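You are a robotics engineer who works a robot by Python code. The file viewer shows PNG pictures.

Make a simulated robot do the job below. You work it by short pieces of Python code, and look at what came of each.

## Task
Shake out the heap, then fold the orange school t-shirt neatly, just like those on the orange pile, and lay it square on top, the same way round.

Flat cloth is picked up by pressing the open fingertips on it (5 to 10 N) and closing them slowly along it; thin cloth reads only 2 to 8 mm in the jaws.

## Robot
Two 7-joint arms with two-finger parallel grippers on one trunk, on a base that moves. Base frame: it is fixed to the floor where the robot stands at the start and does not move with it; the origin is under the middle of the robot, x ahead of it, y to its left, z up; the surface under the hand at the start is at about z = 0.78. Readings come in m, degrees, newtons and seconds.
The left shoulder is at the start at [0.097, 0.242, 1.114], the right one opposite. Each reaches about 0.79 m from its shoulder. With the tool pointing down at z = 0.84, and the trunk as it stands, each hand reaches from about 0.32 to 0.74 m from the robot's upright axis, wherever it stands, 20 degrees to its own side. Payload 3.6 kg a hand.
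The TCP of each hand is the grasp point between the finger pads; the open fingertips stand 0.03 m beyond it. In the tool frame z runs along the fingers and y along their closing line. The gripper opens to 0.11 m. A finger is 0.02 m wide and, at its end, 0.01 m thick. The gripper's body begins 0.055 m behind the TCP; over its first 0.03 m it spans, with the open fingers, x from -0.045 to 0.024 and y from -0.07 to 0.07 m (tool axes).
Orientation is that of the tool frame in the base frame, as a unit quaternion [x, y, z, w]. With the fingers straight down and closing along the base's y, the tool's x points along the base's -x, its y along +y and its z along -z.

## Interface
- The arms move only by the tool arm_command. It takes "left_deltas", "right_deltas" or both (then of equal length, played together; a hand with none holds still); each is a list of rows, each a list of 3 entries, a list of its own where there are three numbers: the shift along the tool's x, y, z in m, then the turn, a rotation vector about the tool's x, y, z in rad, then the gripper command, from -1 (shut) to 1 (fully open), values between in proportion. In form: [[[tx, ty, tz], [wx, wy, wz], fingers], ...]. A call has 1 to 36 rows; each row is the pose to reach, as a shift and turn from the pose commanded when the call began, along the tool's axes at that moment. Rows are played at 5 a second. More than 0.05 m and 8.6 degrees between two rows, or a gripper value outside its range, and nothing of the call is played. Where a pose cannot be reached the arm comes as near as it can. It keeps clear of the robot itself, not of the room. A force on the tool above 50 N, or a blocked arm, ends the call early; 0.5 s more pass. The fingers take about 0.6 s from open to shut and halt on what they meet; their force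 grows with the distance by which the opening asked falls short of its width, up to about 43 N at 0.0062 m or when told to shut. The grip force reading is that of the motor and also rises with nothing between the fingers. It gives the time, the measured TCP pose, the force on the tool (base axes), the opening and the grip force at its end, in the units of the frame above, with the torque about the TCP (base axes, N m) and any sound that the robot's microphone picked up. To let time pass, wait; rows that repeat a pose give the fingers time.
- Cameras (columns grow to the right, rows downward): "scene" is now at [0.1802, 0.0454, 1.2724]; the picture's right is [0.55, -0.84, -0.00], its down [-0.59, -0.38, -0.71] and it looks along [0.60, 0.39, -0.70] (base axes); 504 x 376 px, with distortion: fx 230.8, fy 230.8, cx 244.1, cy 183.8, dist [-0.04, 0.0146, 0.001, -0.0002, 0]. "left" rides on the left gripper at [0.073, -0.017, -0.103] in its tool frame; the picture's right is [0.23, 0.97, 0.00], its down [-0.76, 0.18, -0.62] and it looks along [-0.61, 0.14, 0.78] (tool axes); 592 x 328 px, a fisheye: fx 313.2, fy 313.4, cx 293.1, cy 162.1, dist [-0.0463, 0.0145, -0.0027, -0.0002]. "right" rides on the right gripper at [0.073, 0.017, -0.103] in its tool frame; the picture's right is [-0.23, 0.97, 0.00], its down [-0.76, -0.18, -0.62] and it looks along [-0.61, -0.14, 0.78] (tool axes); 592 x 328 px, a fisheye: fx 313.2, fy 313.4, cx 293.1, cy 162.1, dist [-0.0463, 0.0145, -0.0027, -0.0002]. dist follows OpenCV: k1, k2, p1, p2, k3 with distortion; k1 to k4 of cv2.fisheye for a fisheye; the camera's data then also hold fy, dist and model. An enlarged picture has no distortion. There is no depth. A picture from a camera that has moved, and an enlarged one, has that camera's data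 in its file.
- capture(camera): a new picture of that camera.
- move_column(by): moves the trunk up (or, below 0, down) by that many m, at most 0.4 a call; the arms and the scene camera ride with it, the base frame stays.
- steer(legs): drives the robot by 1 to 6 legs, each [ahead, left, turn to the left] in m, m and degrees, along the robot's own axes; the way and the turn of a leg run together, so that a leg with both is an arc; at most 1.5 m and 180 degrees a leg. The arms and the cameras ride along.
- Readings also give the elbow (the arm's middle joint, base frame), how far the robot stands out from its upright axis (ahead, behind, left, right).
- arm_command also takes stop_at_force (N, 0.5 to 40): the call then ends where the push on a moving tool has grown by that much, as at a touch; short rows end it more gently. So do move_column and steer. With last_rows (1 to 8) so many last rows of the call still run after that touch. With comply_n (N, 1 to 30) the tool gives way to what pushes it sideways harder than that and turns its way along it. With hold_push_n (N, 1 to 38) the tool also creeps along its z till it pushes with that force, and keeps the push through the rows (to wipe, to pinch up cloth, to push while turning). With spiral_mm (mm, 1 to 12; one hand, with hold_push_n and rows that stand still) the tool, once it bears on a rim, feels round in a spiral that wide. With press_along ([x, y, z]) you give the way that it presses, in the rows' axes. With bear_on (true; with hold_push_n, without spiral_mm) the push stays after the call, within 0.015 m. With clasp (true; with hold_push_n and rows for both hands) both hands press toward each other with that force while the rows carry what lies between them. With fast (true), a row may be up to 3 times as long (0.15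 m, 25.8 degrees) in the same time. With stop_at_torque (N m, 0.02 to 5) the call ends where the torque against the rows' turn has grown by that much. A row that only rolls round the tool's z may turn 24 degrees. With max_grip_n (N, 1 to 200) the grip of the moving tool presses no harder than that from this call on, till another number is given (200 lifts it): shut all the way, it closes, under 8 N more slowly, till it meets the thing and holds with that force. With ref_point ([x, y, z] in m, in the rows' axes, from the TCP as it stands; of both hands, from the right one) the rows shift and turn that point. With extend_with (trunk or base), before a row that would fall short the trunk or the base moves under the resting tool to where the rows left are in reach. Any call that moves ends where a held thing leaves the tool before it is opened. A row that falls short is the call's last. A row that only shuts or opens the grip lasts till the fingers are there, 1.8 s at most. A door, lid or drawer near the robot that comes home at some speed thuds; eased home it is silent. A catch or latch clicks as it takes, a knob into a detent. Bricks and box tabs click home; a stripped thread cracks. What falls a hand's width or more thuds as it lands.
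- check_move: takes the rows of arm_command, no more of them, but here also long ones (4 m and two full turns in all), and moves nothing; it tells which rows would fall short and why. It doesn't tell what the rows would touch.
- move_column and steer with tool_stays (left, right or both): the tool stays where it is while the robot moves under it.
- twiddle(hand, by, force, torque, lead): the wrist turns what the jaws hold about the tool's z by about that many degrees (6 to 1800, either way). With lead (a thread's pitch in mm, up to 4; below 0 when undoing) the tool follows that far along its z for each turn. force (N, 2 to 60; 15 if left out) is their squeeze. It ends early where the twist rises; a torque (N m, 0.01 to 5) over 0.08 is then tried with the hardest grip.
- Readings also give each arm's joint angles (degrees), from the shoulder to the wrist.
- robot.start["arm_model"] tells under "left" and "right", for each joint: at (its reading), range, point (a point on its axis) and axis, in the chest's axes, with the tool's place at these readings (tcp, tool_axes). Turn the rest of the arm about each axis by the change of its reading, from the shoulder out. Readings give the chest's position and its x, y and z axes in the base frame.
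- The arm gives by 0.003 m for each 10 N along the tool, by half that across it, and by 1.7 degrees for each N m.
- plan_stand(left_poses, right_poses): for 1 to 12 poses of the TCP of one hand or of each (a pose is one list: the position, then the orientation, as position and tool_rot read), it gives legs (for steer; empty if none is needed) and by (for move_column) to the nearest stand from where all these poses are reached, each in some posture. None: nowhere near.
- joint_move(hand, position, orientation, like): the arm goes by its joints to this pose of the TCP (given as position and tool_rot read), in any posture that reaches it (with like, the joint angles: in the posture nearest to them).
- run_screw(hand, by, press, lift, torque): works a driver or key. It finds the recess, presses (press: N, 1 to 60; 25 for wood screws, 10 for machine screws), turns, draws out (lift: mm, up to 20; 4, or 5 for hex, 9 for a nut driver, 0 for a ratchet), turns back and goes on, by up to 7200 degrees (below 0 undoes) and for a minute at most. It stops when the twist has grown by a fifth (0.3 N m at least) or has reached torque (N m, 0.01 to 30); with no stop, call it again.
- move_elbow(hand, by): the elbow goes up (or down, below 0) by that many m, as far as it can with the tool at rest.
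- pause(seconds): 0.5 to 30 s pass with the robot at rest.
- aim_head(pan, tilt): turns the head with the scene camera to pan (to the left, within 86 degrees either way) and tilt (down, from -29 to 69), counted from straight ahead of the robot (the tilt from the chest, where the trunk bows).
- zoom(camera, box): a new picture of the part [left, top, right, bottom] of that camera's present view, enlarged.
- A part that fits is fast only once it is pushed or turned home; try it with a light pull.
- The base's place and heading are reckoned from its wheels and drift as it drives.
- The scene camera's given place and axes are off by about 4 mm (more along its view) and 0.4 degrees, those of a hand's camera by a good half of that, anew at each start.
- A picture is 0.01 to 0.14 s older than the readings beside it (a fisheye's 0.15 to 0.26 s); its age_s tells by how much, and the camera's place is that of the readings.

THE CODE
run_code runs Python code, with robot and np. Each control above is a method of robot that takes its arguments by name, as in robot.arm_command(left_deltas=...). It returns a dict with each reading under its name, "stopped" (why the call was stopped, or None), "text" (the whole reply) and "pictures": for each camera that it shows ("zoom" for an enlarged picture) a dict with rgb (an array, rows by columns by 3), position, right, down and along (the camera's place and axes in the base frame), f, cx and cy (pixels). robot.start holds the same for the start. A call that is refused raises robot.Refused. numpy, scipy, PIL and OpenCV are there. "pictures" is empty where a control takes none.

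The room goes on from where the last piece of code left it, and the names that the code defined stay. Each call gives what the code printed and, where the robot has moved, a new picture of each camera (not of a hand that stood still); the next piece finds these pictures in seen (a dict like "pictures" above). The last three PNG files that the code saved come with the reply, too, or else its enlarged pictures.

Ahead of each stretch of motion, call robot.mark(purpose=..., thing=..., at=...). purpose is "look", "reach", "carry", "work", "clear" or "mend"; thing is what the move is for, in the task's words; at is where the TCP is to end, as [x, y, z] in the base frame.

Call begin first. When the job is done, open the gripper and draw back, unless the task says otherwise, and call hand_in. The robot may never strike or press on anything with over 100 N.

Request:
begin()

```text
The code runs in /workdir/runs/start0.
time: 0.0
left_position: [0.3999, 0.4014, 1.0585]
left_tool_rot: [0.002, 1.0, 0.003, 0.002]
left_force: [0.0, 0.0, 0.0]
left_ft_torque: [0.0, 0.0, 0.0]
left_opening: 0.11
left_grasp_force: 0.1
left_joint angles: [155.4, 79.1, -122.0, 116.4, 154.6, -131.2, 84.2]
left_elbow: [0.1603, 0.543, 1.171]
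right_position: [0.3474, 0.0049, 1.0209]
right_tool_rot: [-0.003, 1.0, -0.003, -0.002]
right_force: [0.0, 0.0, 0.0]
right_ft_torque: [0.0, 0.0, 0.0]
right_opening: 0.11
right_grasp_force: 0.0
right_joint angles: [131.8, 12.0, -97.2, 116.7, 143.5, -92.4, 127.1]
right_elbow: [0.3702, -0.278, 1.263]
trunk travel left (down, up): [-0.231, 0.532]
robot x, y, heading: [-0.0026, 0.0014, -0.1]
stands out: [0.45, 0.27, 0.61, 0.34]
chest position: [0.0783, 0.0003, 1.1179]
chest axes: [[0.9763, 0.0, -0.2165], [0.0, 1.0, -0.0002], [0.2165, 0.0002, 0.9763]]
head pan, tilt: [33.1, 44.4]
at 0 s; pictures: scene, right, left
```

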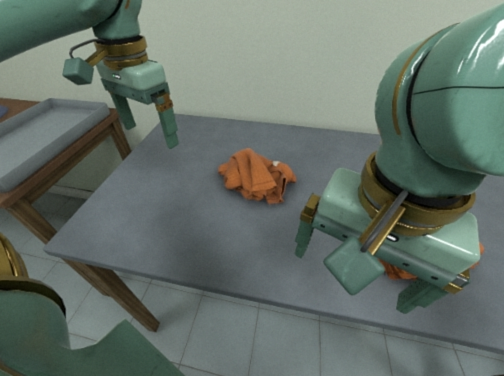

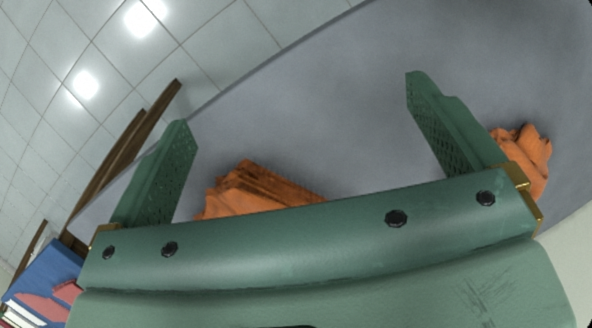

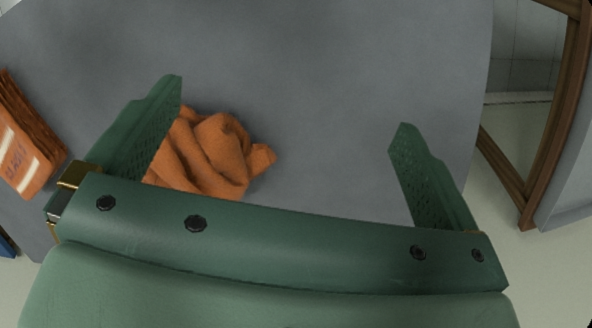

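```python
import json
s=robot.start
print(s.keys())
for k,v in s['pictures'].items():
    print(k,{a:(b if a!='rgb' else b.shape) for a,b in v.items()})
print(s['arm_model'])
print(s['text'])
z=robot.zoom(camera='scene',box=[200,130,320,220])
print(z['text'], z['pictures'].keys())
print({a:(b if a!='rgb' else b.shape) for a,b in z['pictures']['zoom'].items()})
z2=robot.zoom(camera='left',box=[0,40,130,220])
```

```text
dict_keys(['stopped', 'text', 'time', 'left_position', 'left_tool_rot', 'left_force', 'left_ft_torque', 'left_opening', 'left_grasp_force', 'left_joint angles', 'left_elbow', 'right_position', 'right_tool_rot', 'right_force', 'right_ft_torque', 'right_opening', 'right_grasp_force', 'right_joint angles', 'right_elbow', 'trunk travel left (down, up)', 'robot x, y, heading', 'stands out', 'chest position', 'chest axes', 'head pan, tilt', 'pictures', 'arm_model'])
scene {'position': array([0.1802, 0.0454, 1.2724]), 'right': array([ 5.463e-01, -8.376e-01, -1.000e-04]), 'down': array([-0.5863, -0.3823, -0.7143]), 'along': array([ 0.5982,  0.3903, -0.6999]), 'f': 230.8, 'cx': 244.1, 'cy': 183.8, 'fy': 230.8, 'dist': array([-0.04  ,  0.0146,  0.001 , -0.0002,  0.    ]), 'model': 'radial', 'age_s': 0.034, 'rgb': (376, 504, 3)}
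right {'position': array([0.2745, 0.0234, 1.123 ]), 'right': array([ 0.2222,  0.975 , -0.007 ]), 'down': array([ 0.7639, -0.1697,  0.6226]), 'along': array([ 0.6058, -0.1437, -0.7825]), 'f': 313.2, 'cx': 293.1, 'cy': 162.1, 'fy': 313.4, 'dist': array([-0.0463,  0.0145, -0.0027, -0.0002]), 'model': 'fisheye', 'age_s': 0.259, 'rgb': (328, 592, 3)}
left {'position': array([0.3265, 0.3833, 1.1619]), 'right': array([-0.2226,  0.9748,  0.0056]), 'down': array([0.7602, 0.1701, 0.627 ]), 'along': array([ 0.6104,  0.1439, -0.7789]), 'f': 313.2, 'cx': 293.1, 'cy': 162.1, 'fy': 313.4, 'dist': array([-0.0463,  0.0145, -0.0027, -0.0002]), 'model': 'fisheye', 'age_s': 0.22, 'rgb': (328, 592, 3)}
{'left': {'at': [155.41, 79.1, -122.03, 116.42, 154.57, -131.15, 84.15], 'range': [[-66.0, 170.0], [-23.0, 147.0], [-147.0, 147.0], [2.0, 144.0], [-164.0, 164.0], [-164.0, 164.0], [-172.0, 172.0]], 'point': [[0.0194, 0.1735, 0.0002], [0.0194, 0.2415, 0.0002], [0.0267, 0.3334, 0.0163], [0.068, 0.5432, 0.0696], [0.146, 0.5132, 0.1183], [0.2844, 0.3995, 0.1974], [0.2965, 0.4, 0.1437]], 'axis': [[0.0, -1.0, -0.0002], [-0.9095, -0.0001, 0.4156], [-0.0786, -0.9819, -0.1722], [0.5546, 0.1005, -0.826], [-0.7069, 0.5806, -0.404], [-0.9505, -0.0886, 0.2978], [-0.2198, -0.0079, 0.9755]], 'slides': [False, False, False, False, False, False, False], 'tcp': [0.3262, 0.401, 0.012], 'tool_axes': [[-0.9755, 0.0041, -0.2198], [0.0023, 1.0, 0.0086], [0.2198, 0.0079, -0.9755]]}, 'right': {'at': [131.82, 11.98, -97.24, 116.74, 143.54, -92.39, 127.12], 'range': [[-66.0, 170.0], [-23.0, 147.0], [-147.0, 147.0], [2.0, 144.0], [-164.0, 164.0], [-164.0, 164.0], [-172.0, 172.0]], 'point': [[0.0194, -0.1739, 0.0001], [0.0194, -0.2419, 0.0001], [0.0876, -0.2614, 0.0612], [0.2536, -0.2784, 0.205], [0.2651, -0.1826, 0.1991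], [0.2424, 0.0054, 0.1493], [0.2541, 0.0051, 0.0955]], 'axis': [[0.0, -1.0, -0.0002], [0.6672, 0.0002, -0.7449], [0.7286, -0.2077, 0.6527], [-0.6424, 0.1231, 0.7564], [-0.1158, 0.9601, -0.2546], [0.7793, 0.5237, -0.3441], [0.214, -0.0052, -0.9768]], 'slides': [False, False, False, False, False, False, False], 'tcp': [0.283, 0.0044, -0.0363], 'tool_axes': [[-0.9768, -0.0055, -0.214], [-0.0042, 1.0, -0.0063], [0.214, -0.0052, -0.9768]]}}
time: 0.0
left_position: [0.3999, 0.4014, 1.0585]
left_tool_rot: [0.002, 1.0, 0.003, 0.002]
left_force: [0.0, 0.0, 0.0]
left_ft_torque: [0.0, 0.0, 0.0]
left_opening: 0.11
left_grasp_force: 0.1
left_joint angles: [155.4, 79.1, -122.0, 116.4, 154.6, -131.2, 84.2]
left_elbow: [0.1603, 0.543, 1.171]
right_position: [0.3474, 0.0049, 1.0209]
right_tool_rot: [-0.003, 1.0, -0.003, -0.002]
right_force: [0.0, 0.0, 0.0]
right_ft_torque: [0.0, 0.0, 0.0]
right_opening: 0.11
right_grasp_force: 0.0
right_joint angles: [131.8, 12.0, -97.2, 116.7, 143.5, -92.4, 127.1]
right_elbow: [0.3702, -0.278, 1.263]
trunk travel left (down, up): [-0.231, 0.532]
robot x, y, heading: [-0.0026, 0.0014, -0.1]
stands out: [0.45, 0.27, 0.61, 0.34]
chest position: [0.0783, 0.0003, 1.1179]
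chest axes: [[0.9763, 0.0, -0.2165], [0.0, 1.0, -0.0002], [0.2165, 0.0002, 0.9763]]
head pan, tilt: [33.1, 44.4]
4.16 times; it has an f, cx and cy of its own dict_keys(['zoom'])
{'position': array([0.1802, 0.0454, 1.2724]), 'right': array([ 5.463e-01, -8.376e-01, -1.000e-04]), 'down': array([-0.5863, -0.3823, -0.7143]), 'along': array([ 0.5982,  0.3903, -0.6999]), 'f': 959.8, 'cx': 185.2, 'cy': 225.3, 'age_s': 0.034, 'rgb': (376, 504, 3)}
at 0 s; pictures: 002_zoom.png, 003_zoom.png
```

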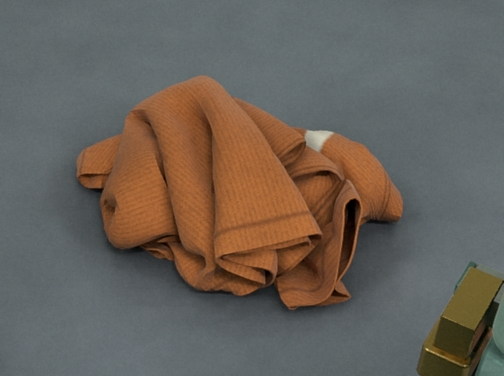

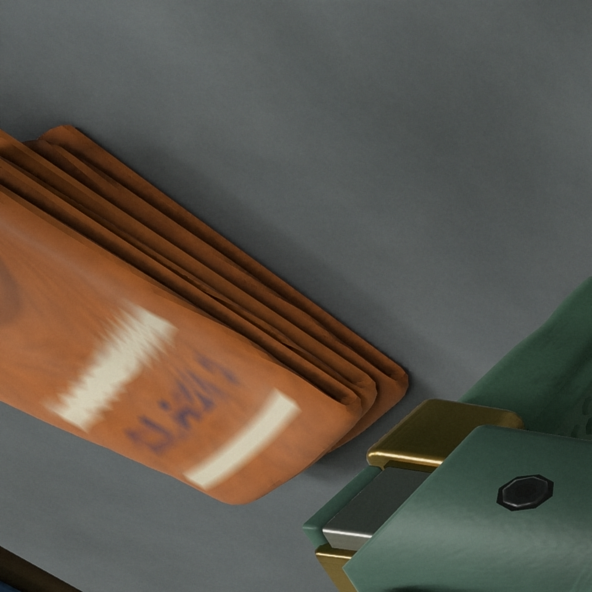

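```python
import cv2, numpy as np
from PIL import Image
from scipy.spatial.transform import Rotation as R
np.set_printoptions(precision=4,suppress=True,linewidth=150)
def ray(p,u,v):
    fx=p['f']; fy=p.get('fy',fx)
    K=np.array([[fx,0,p['cx']],[0,fy,p['cy']],[0,0,1.]])
    pt=np.array([[[u,v]]],float)
    m=p.get('model')
    if m=='fisheye':
        xd=(u-p['cx'])/fx; yd=(v-p['cy'])/fy; td=np.hypot(xd,yd); k=p['dist']; th=td
        for _ in range(20):
            th=td/(1+k[0]*th**2+k[1]*th**4+k[2]*th**6+k[3]*th**8)
        c=np.array([np.sin(th)*xd/max(td,1e-9),np.sin(th)*yd/max(td,1e-9),np.cos(th)])
    elif 'dist' in p and p['dist'] is not None:
        x,y=cv2.undistortPoints(pt,K,np.array(p['dist'],float))[0,0]; c=np.array([x,y,1.])
    else:
        c=np.array([(u-p['cx'])/fx,(v-p['cy'])/fy,1.])
    d=c[0]*np.array(p['right'])+c[1]*np.array(p['down'])+c[2]*np.array(p['along'])
    return d/np.linalg.norm(d)
def hit(p,u,v,z=0.78):
    d=ray(p,u,v); o=np.array(p['position']); t=(z-o[2])/d[2]; return o+t*d
def proj(p,P):
    P=np.atleast_2d(np.array(P,float))-np.array(p['position'])
    x=P@np.array(p['right']); y=P@np.array(p['down']); z=P@np.array(p['along'])
    fx=p['f']; fy=p.get('fy',fx); m=p.get('model')
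    if m=='fisheye':
        r=np.hypot(x,y); th=np.arctan2(r,z); k=p['dist']
        td=th*(1+k[0]*th**2+k[1]*th**4+k[2]*th**6+k[3]*th**8)
        u=fx*td*x/np.maximum(r,1e-9)+p['cx']; v=fy*td*y/np.maximum(r,1e-9)+p['cy']
        bad=th>1.4
    else:
        bad=z<=0.01; z=np.where(bad,1,z)
        a=x/z;b=y/z
        if 'dist' in p and p['dist'] is not None:
            k1,k2,p1,p2,k3=p['dist']; r2=a*a+b*b; s_=1+k1*r2+k2*r2**2+k3*r2**3
            bad=bad|(r2>4)
            a,b=a*s_+2*p1*a*b+p2*(r2+2*a*a), b*s_+p1*(r2+2*b*b)+2*p2*a*b
        u=fx*a+p['cx']; v=fy*b+p['cy']
    u=np.where(bad,-1e4,u); v=np.where(bad,-1e4,v)
    return np.stack([u,v],1)
def tri(obs):
    A=np.zeros((3,3));b=np.zeros(3)
    for p,u,v in obs:
        d=ray(p,u,v);M=np.eye(3)-np.outer(d,d);A+=M;b+=M@np.array(p['position'])
    X=np.linalg.solve(A,b)
    res=[np.linalg.norm(np.cross(ray(p,u,v),X-np.array(p['position']))) for p,u,v in obs]
    return X,np.array(res)
def topdown(p,xr=(0.1,1.1),yr=(-0.6,0.9),z=0.78,s=600,grid=0.1,name=None):
    H=int((xr[1]-xr[0])*s);W=int((yr[1]-yr[0])*s)
    X=xr[1]-(np.arange(H)+.5)/s; Y=yr[1]-(np.arange(W)+.5)/s
    XX,YY=np.meshgrid(X,Y,indexing='ij')
    uv=proj(p,np.stack([XX.ravel(),YY.ravel(),np.full(XX.size,z)],1)).reshape(H,W,2).astype(np.float32)
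    im=cv2.remap(np.ascontiguousarray(p['rgb']),uv[...,0],uv[...,1],cv2.INTER_CUBIC)
    if grid:
        ov=im.copy()
        for x in np.arange(np.ceil(xr[0]/grid)*grid,xr[1],grid):
            r=int((xr[1]-x)*s);cv2.line(ov,(0,r),(W,r),(255,255,255),1)
        for y in np.arange(np.ceil(yr[0]/grid)*grid,yr[1],grid):
            c=int((yr[1]-y)*s);cv2.line(ov,(c,0),(c,H),(255,255,255),1)
        im=cv2.addWeighted(ov,.25,im,.75,0)
        for x in np.arange(np.ceil(xr[0]/grid)*grid,xr[1],grid):
            r=int((xr[1]-x)*s);cv2.putText(im,'%.2f'%x,(2,r-2),0,.38,(255,255,0),1)
        for y in np.arange(np.ceil(yr[0]/grid)*grid,yr[1],grid):
            c=int((yr[1]-y)*s);cv2.putText(im,'%.2f'%y,(c+2,11),0,.38,(0,255,255),1)
    if name: Image.fromarray(im).save(name)
    return im
S=robot.start['pictures']
for nm,uv in dict(nl=(45,250),fl=(172,114),fr=(380,133),nr=(500,352),heap=(257,182)).items(): print(nm,hit(S['scene'],*uv))
topdown(S['scene'],xr=(0.0,1.2),yr=(-0.6,1.0),name='a.png');topdown(S['left'],xr=(0.0,1.2),yr=(-0.6,1.0),name='b.png');topdown(S['right'],xr=(0.0,1.2),yr=(-0.6,1.0),name='c.png')
```

```text
nl [0.1501 0.5968 0.78  ]
fl [0.7982 0.8325 0.78  ]
fr [1.1428 0.0229 0.78  ]
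nr [ 0.4929 -0.2925  0.78  ]
heap [0.6293 0.2911 0.78  ]
at 0 s; pictures: a.png, b.png, c.png
```

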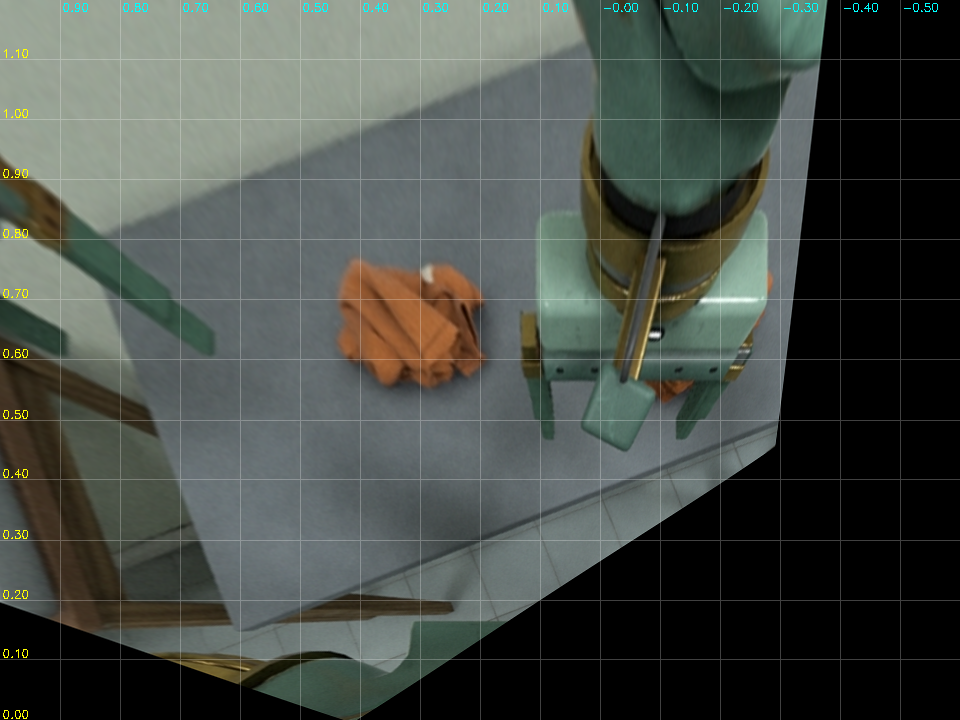

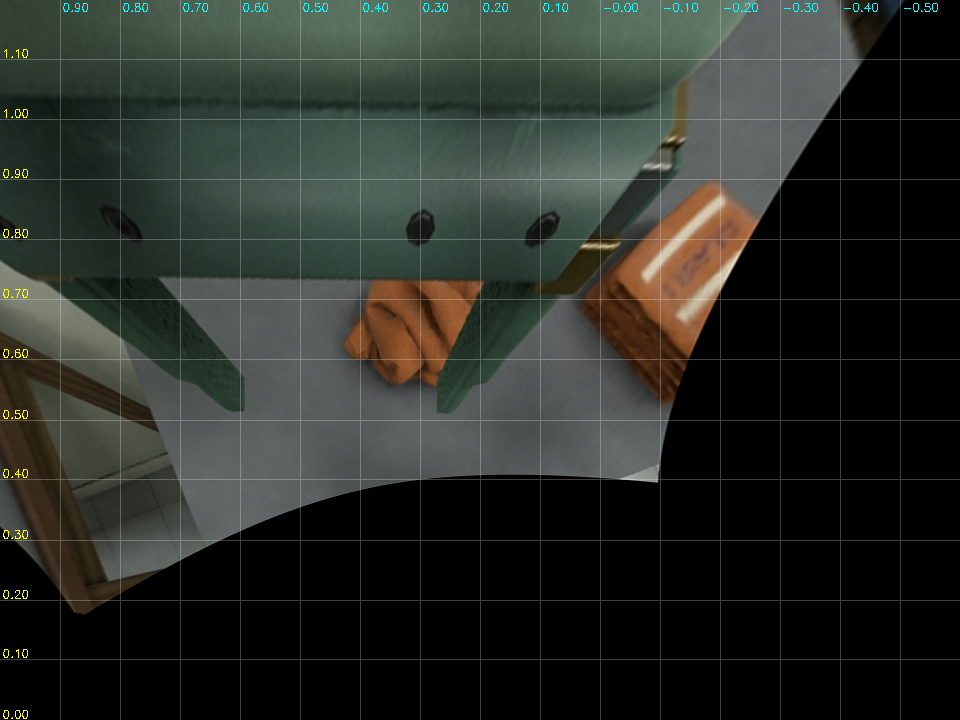

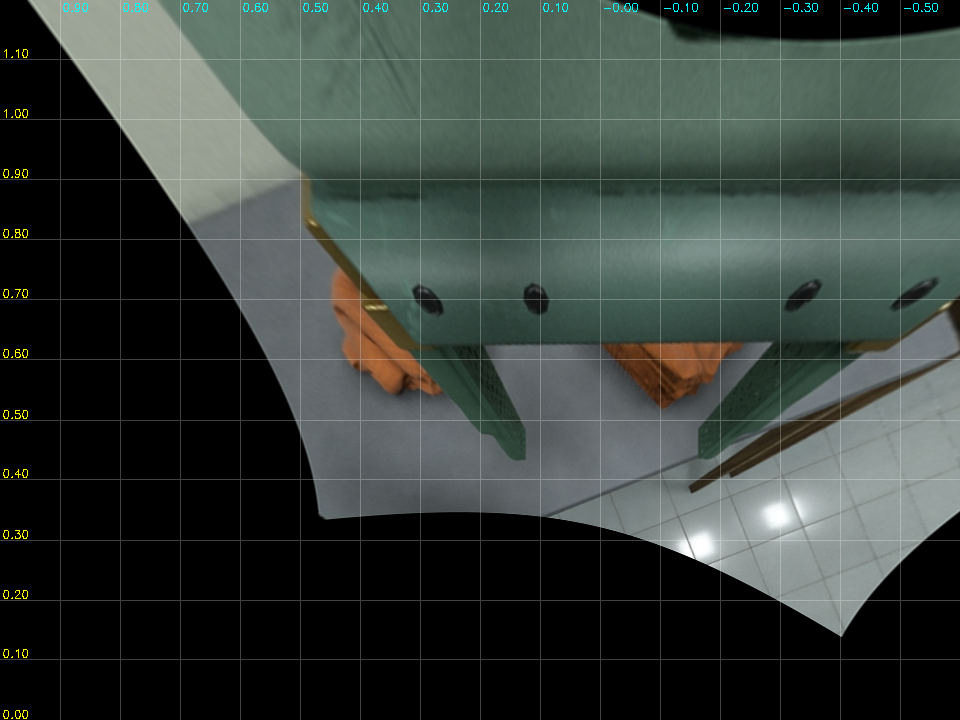

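```python
R0=R.from_quat([0,1,0,0])
state=dict(robot.start)
def upd(r):
    global state
    for k,v in r.items():
        if k not in('pictures',): state[k]=v
    return r
def pose(h): return np.array(state[h+'_position'],float), R.from_quat(state[h+'_tool_rot'])
grip={'left':1.0,'right':1.0}
def rows_from(h,poses):
    p0,r0=pose(h); out=[]
    for p,r,g in poses:
        out.append([list(map(float,r0.inv().apply(np.array(p)-p0))),list(map(float,(r0.inv()*r).as_rotvec())),float(np.clip(g,-1,1))])
    return out
def lerp(a,b,t):
    return (a[0]+(b[0]-a[0])*t, a[1]*R.from_rotvec((a[1].inv()*b[1]).as_rotvec()*t), a[2]+(b[2]-a[2])*t)
def cur(h):
    p,r=pose(h); return (p,r,grip[h])
def nrows(a,b,step=0.04,ang=7.5):
    return int(max(1,np.ceil(np.linalg.norm(b[0]-a[0])/step-1e-6),np.ceil(np.degrees((a[1].inv()*b[1]).magnitude())/ang-1e-6)))
def plan(left=None,right=None,step=0.04,ang=7.5,n=None):
    W={h:w for h,w in (('left',left),('right',right)) if w is not None}
    m=len(next(iter(W.values()))); prev={h:cur(h) for h in W}; out={h:[] for h in W}
    for i in range(m):
        tg={}
        for h in W:
            p,r,g=W[h][i]; tg[h]=(np.array(p,float) if p is not None else prev[h][0], r if r is not None else prev[h][1], g if g is not None else prev[h][2])
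        st=step[i] if isinstance(step,(list,tuple)) else step
        k=max(nrows(prev[h],tg[h],st,ang) for h in W)
        if n is not None and n[i]: k=max(k,n[i])
        for h in W:
            out[h]+=[lerp(prev[h],tg[h],(j+1)/k) for j in range(k)]; prev[h]=tg[h]
    return out
def brief(r):
    s='t=%.1f stop=%s'%(r['time'],r['stopped'])
    for h in('left','right'):
        if h+'_position' in r:
            s+='\n %s p=%s F=%s open=%.4f gf=%.1f'%(h,np.round(r[h+'_position'],4),np.round(r[h+'_force'],1),r[h+'_opening'],r[h+'_grasp_force'])
    print(s)
def play(P,show=True,**kw):
    N=len(next(iter(P.values()))); r=None
    for i in range(0,N,36):
        a={h+'_deltas':rows_from(h,P[h][i:i+36]) for h in P}
        r=upd(robot.arm_command(**a,**kw))
        for h in P: grip[h]=P[h][min(i+35,N-1)][2]
        if show: brief(r)
        if r['stopped']: break
    return r
def check(P):
    N=len(next(iter(P.values()))); idx=np.unique(np.linspace(0,N-1,min(N,36)).round().astype(int))
    r=robot.check_move(**{h+'_deltas':rows_from(h,[P[h][i] for i in idx]) for h in P})
    print(r['text'][:1200]); return r
P=plan(right=[([0.38,-0.38,1.08],R0,1)],step=0.045)
check(P)
robot.mark(purpose='look',thing='orange pile',at=[0.38,-0.38,1.08])
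r=play(P)
r=upd(robot.aim_head(pan=-8,tilt=38))
print(r['text'])
```

```text
every row is in reach
t=2.4 stop=None
 left p=[0.3998 0.4016 1.0585] F=[ 0.1 -0.2  0.1] open=0.1100 gf=0.1
 right p=[ 0.3792 -0.3796  1.0802] F=[ 0.   0.3 -0.2] open=0.1100 gf=0.1
time: 3.9
left_position: [0.3997, 0.4011, 1.0588]
left_tool_rot: [0.002, 1.0, 0.003, 0.001]
left_force: [-0.3, -0.3, 0.2]
left_ft_torque: [0.03, -0.03, 0.0]
left_opening: 0.11
left_grasp_force: 0.1
left_joint angles: [155.3, 79.1, -122.0, 116.4, 154.5, -131.1, 84.1]
left_elbow: [0.1601, 0.5429, 1.1719]
right_position: [0.3797, -0.38, 1.0793]
right_tool_rot: [-0.002, 1.0, 0.002, -0.002]
right_force: [0.1, 0.4, 0.0]
right_ft_torque: [-0.06, 0.03, 0.0]
right_opening: 0.11
right_grasp_force: 0.0
right_joint angles: [148.6, 79.4, -109.1, 120.0, 164.3, -139.1, 95.8]
right_elbow: [0.1631, -0.5431, 1.169]
trunk travel left (down, up): [-0.231, 0.532]
robot x, y, heading: [-0.0026, 0.0014, -0.1]
stands out: [0.45, 0.27, 0.61, 0.61]
chest position: [0.0781, 0.0001, 1.1184]
chest axes: [[0.9764, 0.0, -0.2159], [0.0, 1.0, 0.0], [0.2159, 0.0, 0.9764]]
head pan, tilt: [-7.9, 38.0]
at 4 s; pictures: scene, right
```

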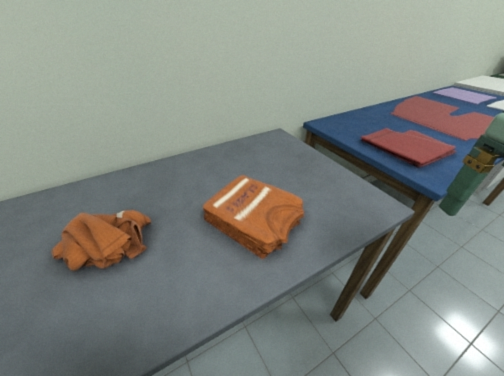

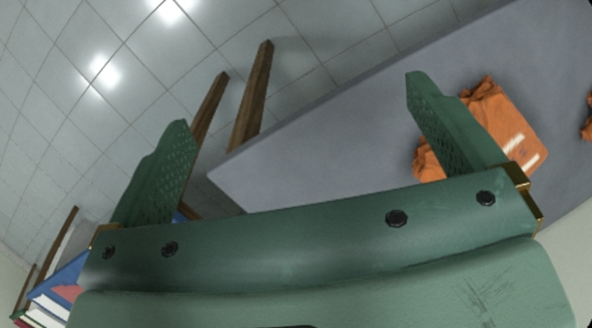

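```python
P1=dict(seen)
zp=robot.zoom(camera='scene',box=[195,165,315,265])['pictures']['zoom']
Image.fromarray(zp['rgb']).resize((1008,752),Image.LANCZOS).save('a.png')
zr=robot.zoom(camera='right',box=[405,60,555,200])['pictures']['zoom']
Image.fromarray(zr['rgb']).save('b.png')
zl=robot.zoom(camera='left',box=[0,60,90,210])['pictures']['zoom']
topdown(P1['scene'],xr=(0.1,1.4),yr=(-0.9,0.7),name='c.png')
```

```text
at 4 s; pictures: a.png, b.png, c.png
```

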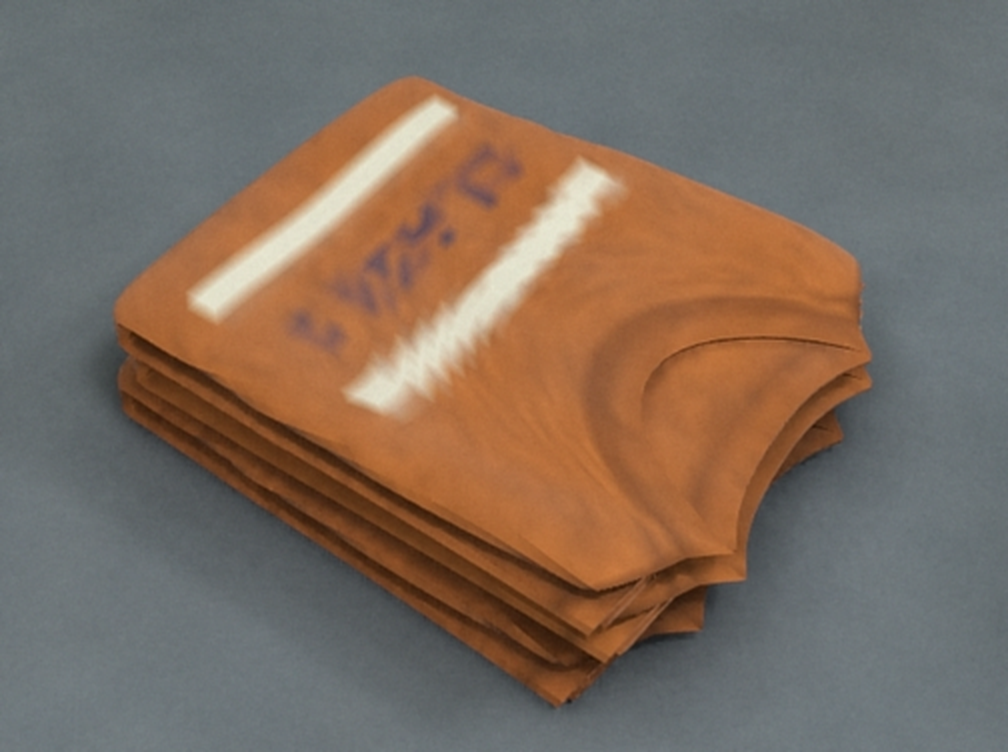

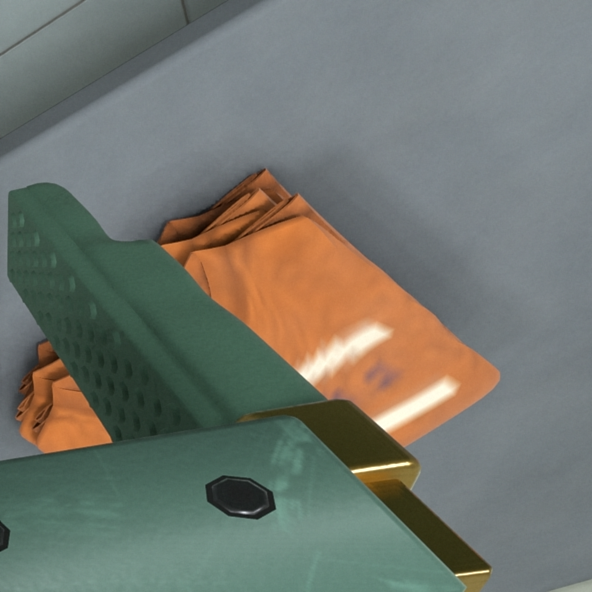

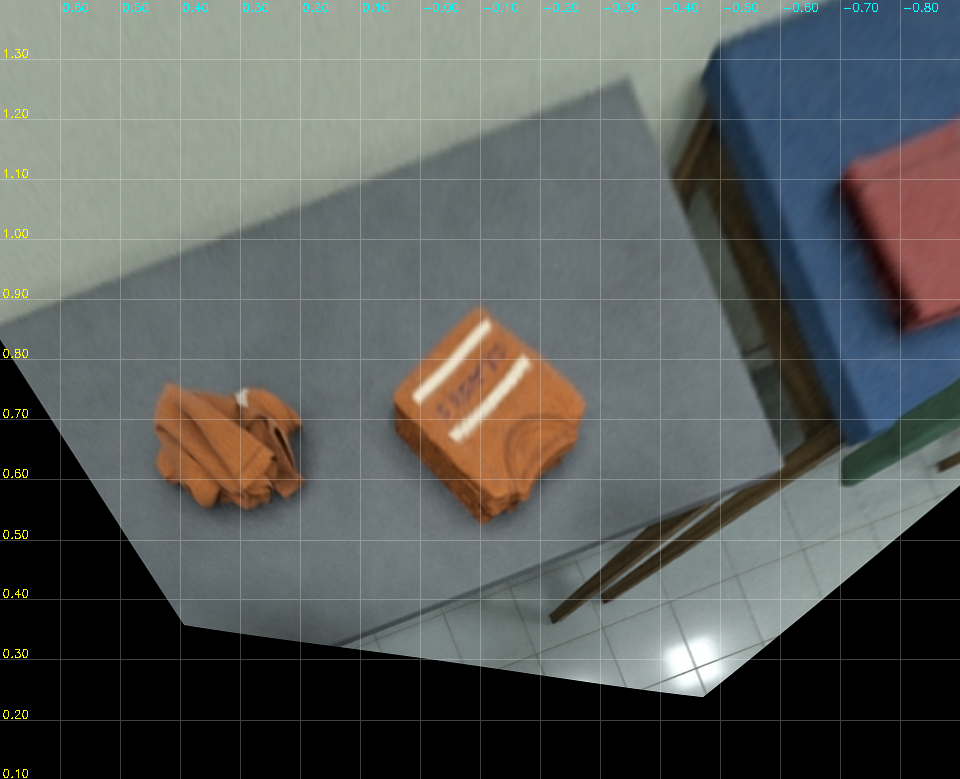

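```python
Image.fromarray(zl['rgb']).save('a.png')
print(zl['rgb'].shape)
za=robot.zoom(camera='scene',box=[235,205,305,262])['pictures']['zoom']
Image.fromarray(za['rgb']).resize((1008,752),Image.LANCZOS).save('b.png')
zb=robot.zoom(camera='scene',box=[197,190,267,250])['pictures']['zoom']
Image.fromarray(zb['rgb']).resize((1008,752),Image.LANCZOS).save('c.png')
# stripe ends
print(tri([(zp,203/2,305/2),(zr,452,386)]))
print(tri([(zp,370/2,402/2),(zr,385,330)]))
print(tri([(zp,562/2,706/2),(zr,265,170)]))
print(tri([(zp,115/2,310/2),(zr,499,375)]))
print(tri([(zp,595/2,588/2),(zr,303,216)]))
```

```text
(592, 592, 3)
(array([0.6511, 0.0029, 0.8516]), array([0.0043, 0.0043]))
(array([ 0.5969, -0.0511,  0.8516]), array([0.0036, 0.0036]))
(array([ 0.5108, -0.1024,  0.7951]), array([0.0025, 0.0025]))
(array([0.6557, 0.0344, 0.8467]), array([0.006, 0.006]))
(array([ 0.5155, -0.1112,  0.8462]), array([0.0036, 0.0036]))
at 4 s; pictures: a.png, b.png, c.png
```

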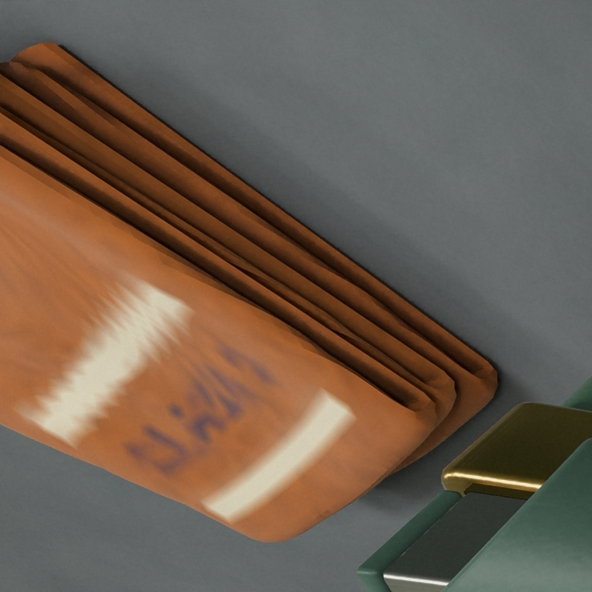

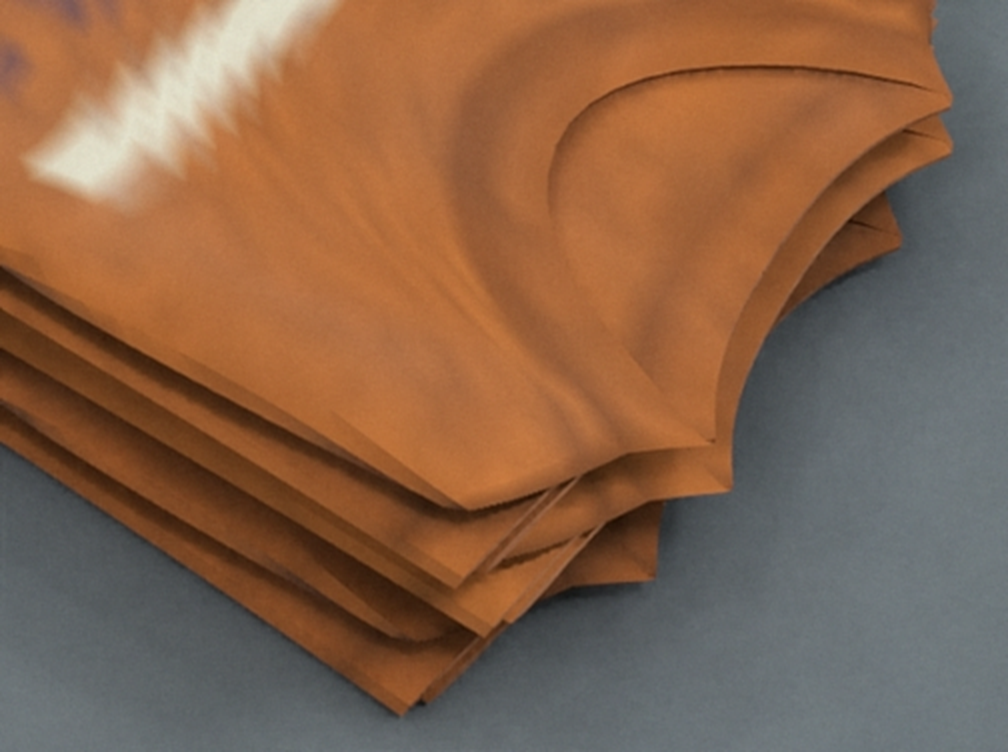

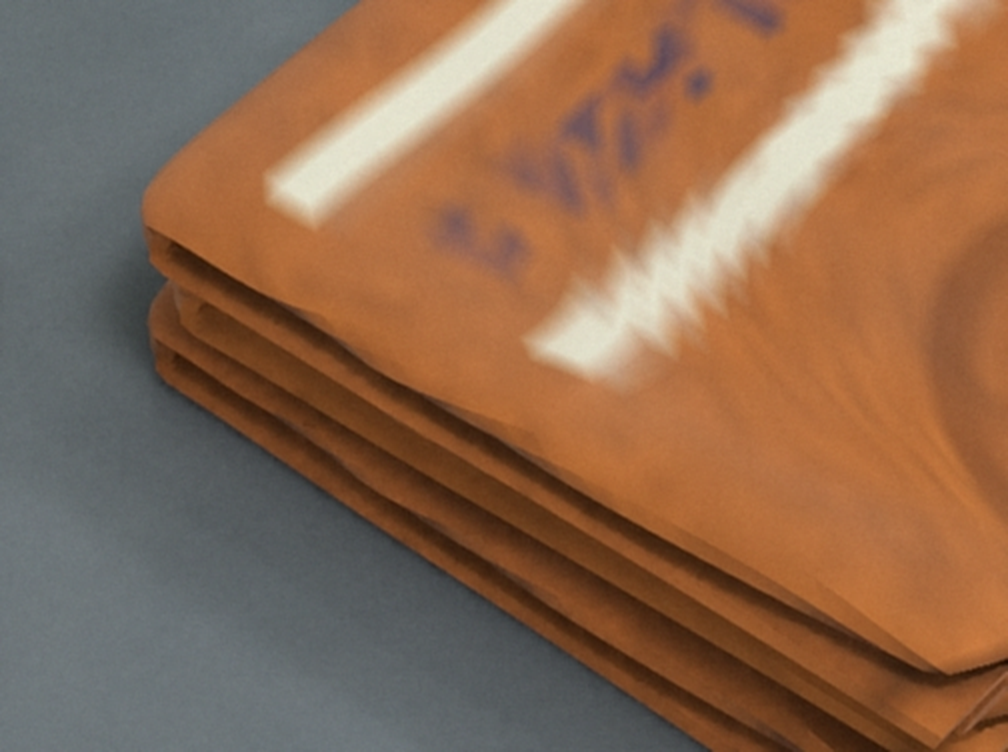

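```python
pts=dict(foldL=(115,312),foldR=(415,73),shL=(595,588),shR=(860,262),neckL=(733,553),neckR=(868,352),neckfront=(645,400),s1a=(203,305),s1b=(447,105),s2a=(370,402),s2b=(603,172))
for z in (0.835,0.845):
    Q={k:hit(zp,u/2,v/2,z) for k,(u,v) in pts.items()}
    print(z,{k:np.round(v[:2],3) for k,v in Q.items()})
    print('w',np.linalg.norm(Q['foldL']-Q['foldR']),np.linalg.norm(Q['shL']-Q['shR']),'len',np.linalg.norm(Q['foldL']-Q['shL']),np.linalg.norm(Q['foldR']-Q['shR']),'neck',np.linalg.norm(Q['neckL']-Q['neckR']),'stripe',np.linalg.norm(Q['s1a']-Q['s1b']))
    d=(Q['shL']+Q['shR']-Q['foldL']-Q['foldR']); print('dir',np.degrees(np.arctan2(d[1],d[0])))
topdown(zp,xr=(0.45,0.85),yr=(-0.3,0.1),z=0.845,s=2000,grid=0.05,name='a.png')
sc=P1['scene']
for nm,uv in dict(nr=(414,213),fr=(280,128),n2=(146,375),f2=(0,201)).items(): print(nm,hit(sc,*uv))
print(tri([(sc,414,213),(P1['right'],207,174)]))
# heap
zh=robot.zoom(camera='scene',box=[45,195,165,285])['pictures']['zoom']
Image.fromarray(zh['rgb']).resize((1008,752),Image.LANCZOS).save('b.png')
zhl=robot.zoom(camera='left',box=[140,80,290,220])['pictures']['zoom']
Image.fromarray(zhl['rgb']).save('c.png')
```

```text
0.835 {'foldL': array([0.676, 0.036]), 'foldR': array([ 0.811, -0.095]), 'shL': array([ 0.528, -0.114]), 'shR': array([ 0.664, -0.248]), 'neckL': array([ 0.536, -0.161]), 'neckR': array([ 0.617, -0.235]), 'neckfront': array([ 0.605, -0.149]), 's1a': array([0.675, 0.004]), 's1b': array([ 0.786, -0.106]), 's2a': array([ 0.617, -0.053]), 's2b': array([ 0.732, -0.162])}
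w 0.18881180829204194 0.19132763221082397 len 0.21066101884669536 0.21240830086046586 neck 0.11001586822173318 stripe 0.15574522659608311
dir -134.17719001141975
0.845 {'foldL': array([0.665, 0.035]), 'foldR': array([ 0.798, -0.093]), 'shL': array([ 0.521, -0.112]), 'shR': array([ 0.654, -0.243]), 'neckL': array([ 0.528, -0.158]), 'neckR': array([ 0.608, -0.23 ]), 'neckfront': array([ 0.596, -0.146]), 's1a': array([0.664, 0.003]), 's1b': array([ 0.773, -0.104]), 's2a': array([ 0.608, -0.052]), 's2b': array([ 0.72 , -0.159])}
w 0.18459066346101036 0.18705024271360007 len 0.20595140519038654 0.2076596243377638 neck 0.10755631382375117 stripe 0.15226333018213095
dir -134.17719001141978
nr [ 0.6154 -0.6006  0.78  ]
fr [ 1.2668 -0.3476  0.78  ]
n2 [0.3233 0.142  0.78  ]
f2 [0.8536 0.7108 0.78  ]
(array([ 0.5939, -0.5726,  0.8031]), array([0.0018, 0.0018]))
at 4 s; pictures: a.png, b.png, c.png
```

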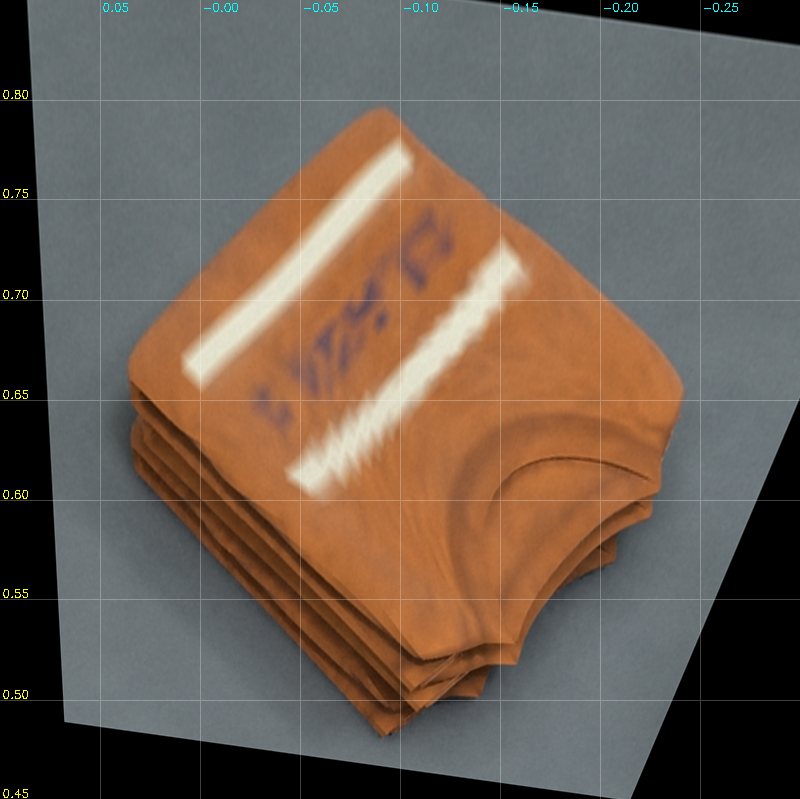

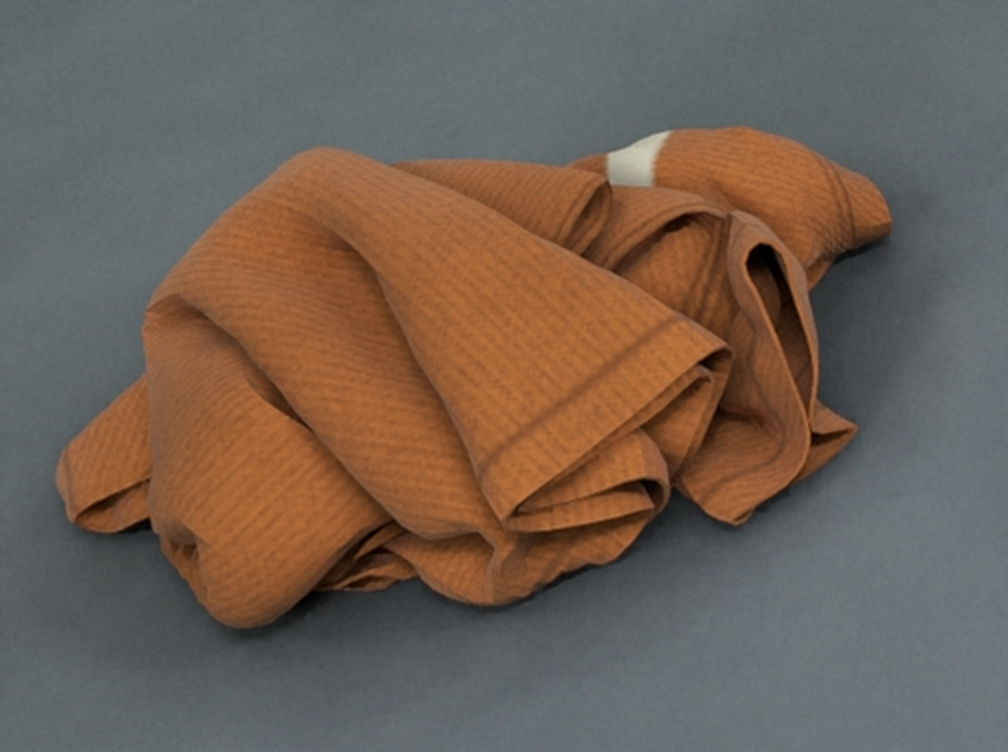

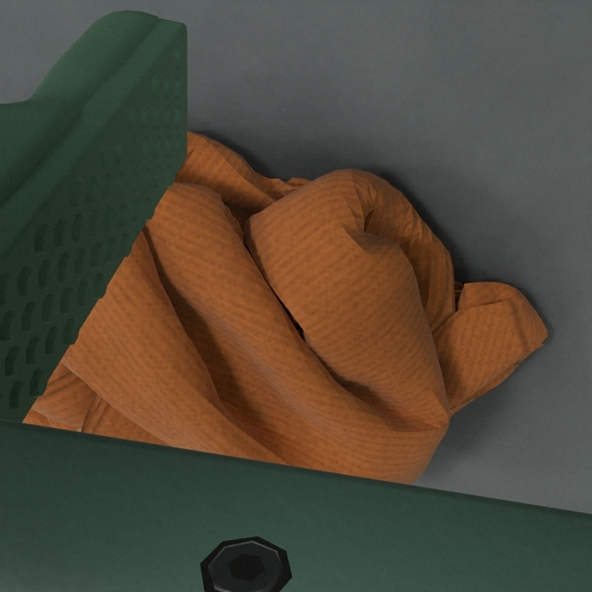

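```python
TH=np.radians(21.2)
Rt=R.from_euler('z',TH)
def B(u,v,z): return Rt.apply([u,v,z])       # table frame -> base
def T(p): return Rt.inv().apply(p)           # base -> table frame
def tcam(p):
    q=dict(p)
    for k in('position','right','down','along'): q[k]=T(np.array(p[k],float))
    return q
PILE={k:T(hit(zp,u/2,v/2,0.845)) for k,(u,v) in pts.items()}
print({k:np.round(v[:2],3) for k,v in PILE.items()})
tgt=B(0.04,0.11,0)[:2]-np.array(state['robot x, y, heading'][:2])
a=np.radians(21.3)
d=R.from_euler('z',-a/2).apply([*tgt,0])*(a/2)/np.sin(a/2)
print(d)
robot.mark(purpose='reach',thing='heap (orange t-shirt)',at=list(B(0.44,0.51,1.06)))
r=upd(robot.steer(legs=[[float(d[0]),float(d[1]),21.3]]))
r=upd(robot.aim_head(pan=0,tilt=40))
print(r['text'])
```

```text
{'foldL': array([ 0.633, -0.208]), 'foldR': array([ 0.71 , -0.375]), 'shL': array([ 0.445, -0.292]), 'shR': array([ 0.522, -0.463]), 'neckL': array([ 0.435, -0.338]), 'neckR': array([ 0.483, -0.434]), 'neckfront': array([ 0.503, -0.351]), 's1a': array([ 0.621, -0.237]), 's1b': array([ 0.683, -0.376]), 's2a': array([ 0.548, -0.268]), 's2b': array([ 0.614, -0.408])}
[0.0216 0.1143 0.    ]
time: 6.6
left_position: [0.2239, 0.6342, 1.0587]
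left_tool_rot: [-0.186, 0.983, 0.004, 0.0]
left_force: [-0.2, 0.1, 0.0]
left_ft_torque: [-0.02, -0.02, 0.0]
left_opening: 0.11
left_grasp_force: 0.1
left_joint angles: [155.3, 79.1, -122.0, 116.4, 154.5, -131.1, 84.1]
left_elbow: [-0.0521, 0.6779, 1.1721]
right_position: [0.4938, -0.0993, 1.0796]
right_tool_rot: [-0.19, 0.982, 0.001, -0.002]
right_force: [0.1, 0.1, 0.0]
right_ft_torque: [-0.02, 0.02, 0.0]
right_opening: 0.11
right_grasp_force: 0.0
right_joint angles: [148.6, 79.4, -109.1, 119.9, 164.4, -139.2, 95.8]
right_elbow: [0.3522, -0.331, 1.1691]
trunk travel left (down, up): [-0.232, 0.531]
robot x, y, heading: [0.0024, 0.1149, 21.6]
stands out: [0.45, 0.31, 0.61, 0.61]
chest position: [0.0733, 0.1427, 1.1183]
chest axes: [[0.9074, 0.3605, -0.2159], [-0.3692, 0.9294, 0.0], [0.2006, 0.0797, 0.9764]]
head pan, tilt: [0.1, 39.9]
at 7 s; pictures: scene, right, left
```

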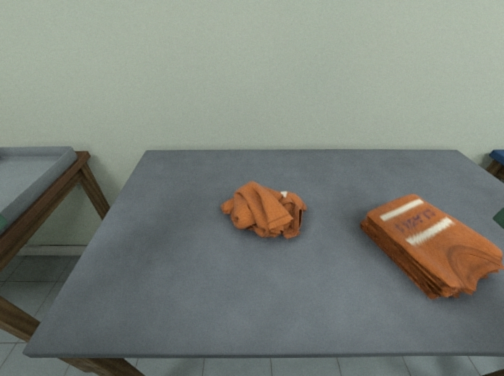

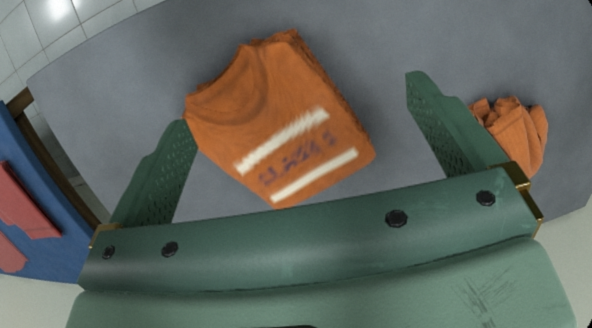

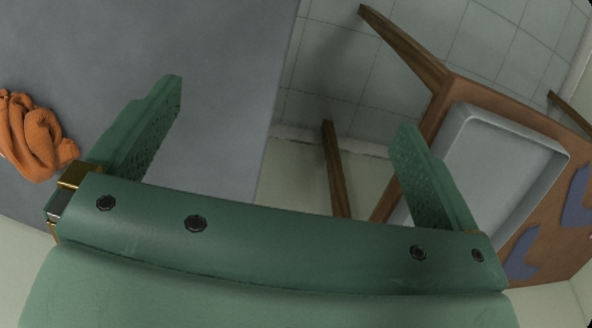

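```python
P2=dict(seen)
def Z(cam,box,name=None,k=2):
    z=robot.zoom(camera=cam,box=[int(b) for b in box])['pictures']['zoom']
    if name:
        h,w=z['rgb'].shape[:2]
        Image.fromarray(z['rgb']).resize((int(w*k),int(h*k)),Image.LANCZOS).save(name)
    return tcam(z)
h1=Z('scene',[218,175,312,245],'a.png')
h2=Z('right',[462,88,556,182],'b.png',1.5)
h3=Z('left',[0,85,100,185],'c.png',1.5)
sc=tcam(P2['scene'])
print(sc['position'])
for nm,uv in dict(nl=(23,353),fl=(146,150),fr=(458,150),n2=(480,354)).items(): print(nm,hit(sc,*uv))
```

```text
[0.2382 0.1076 1.2794]
nl [0.351  0.5117 0.78  ]
fl [1.0472 0.5196 0.78  ]
fr [ 1.0658 -0.7864  0.78  ]
n2 [ 0.3575 -0.3203  0.78  ]
at 7 s; pictures: a.png, b.png, c.png
```

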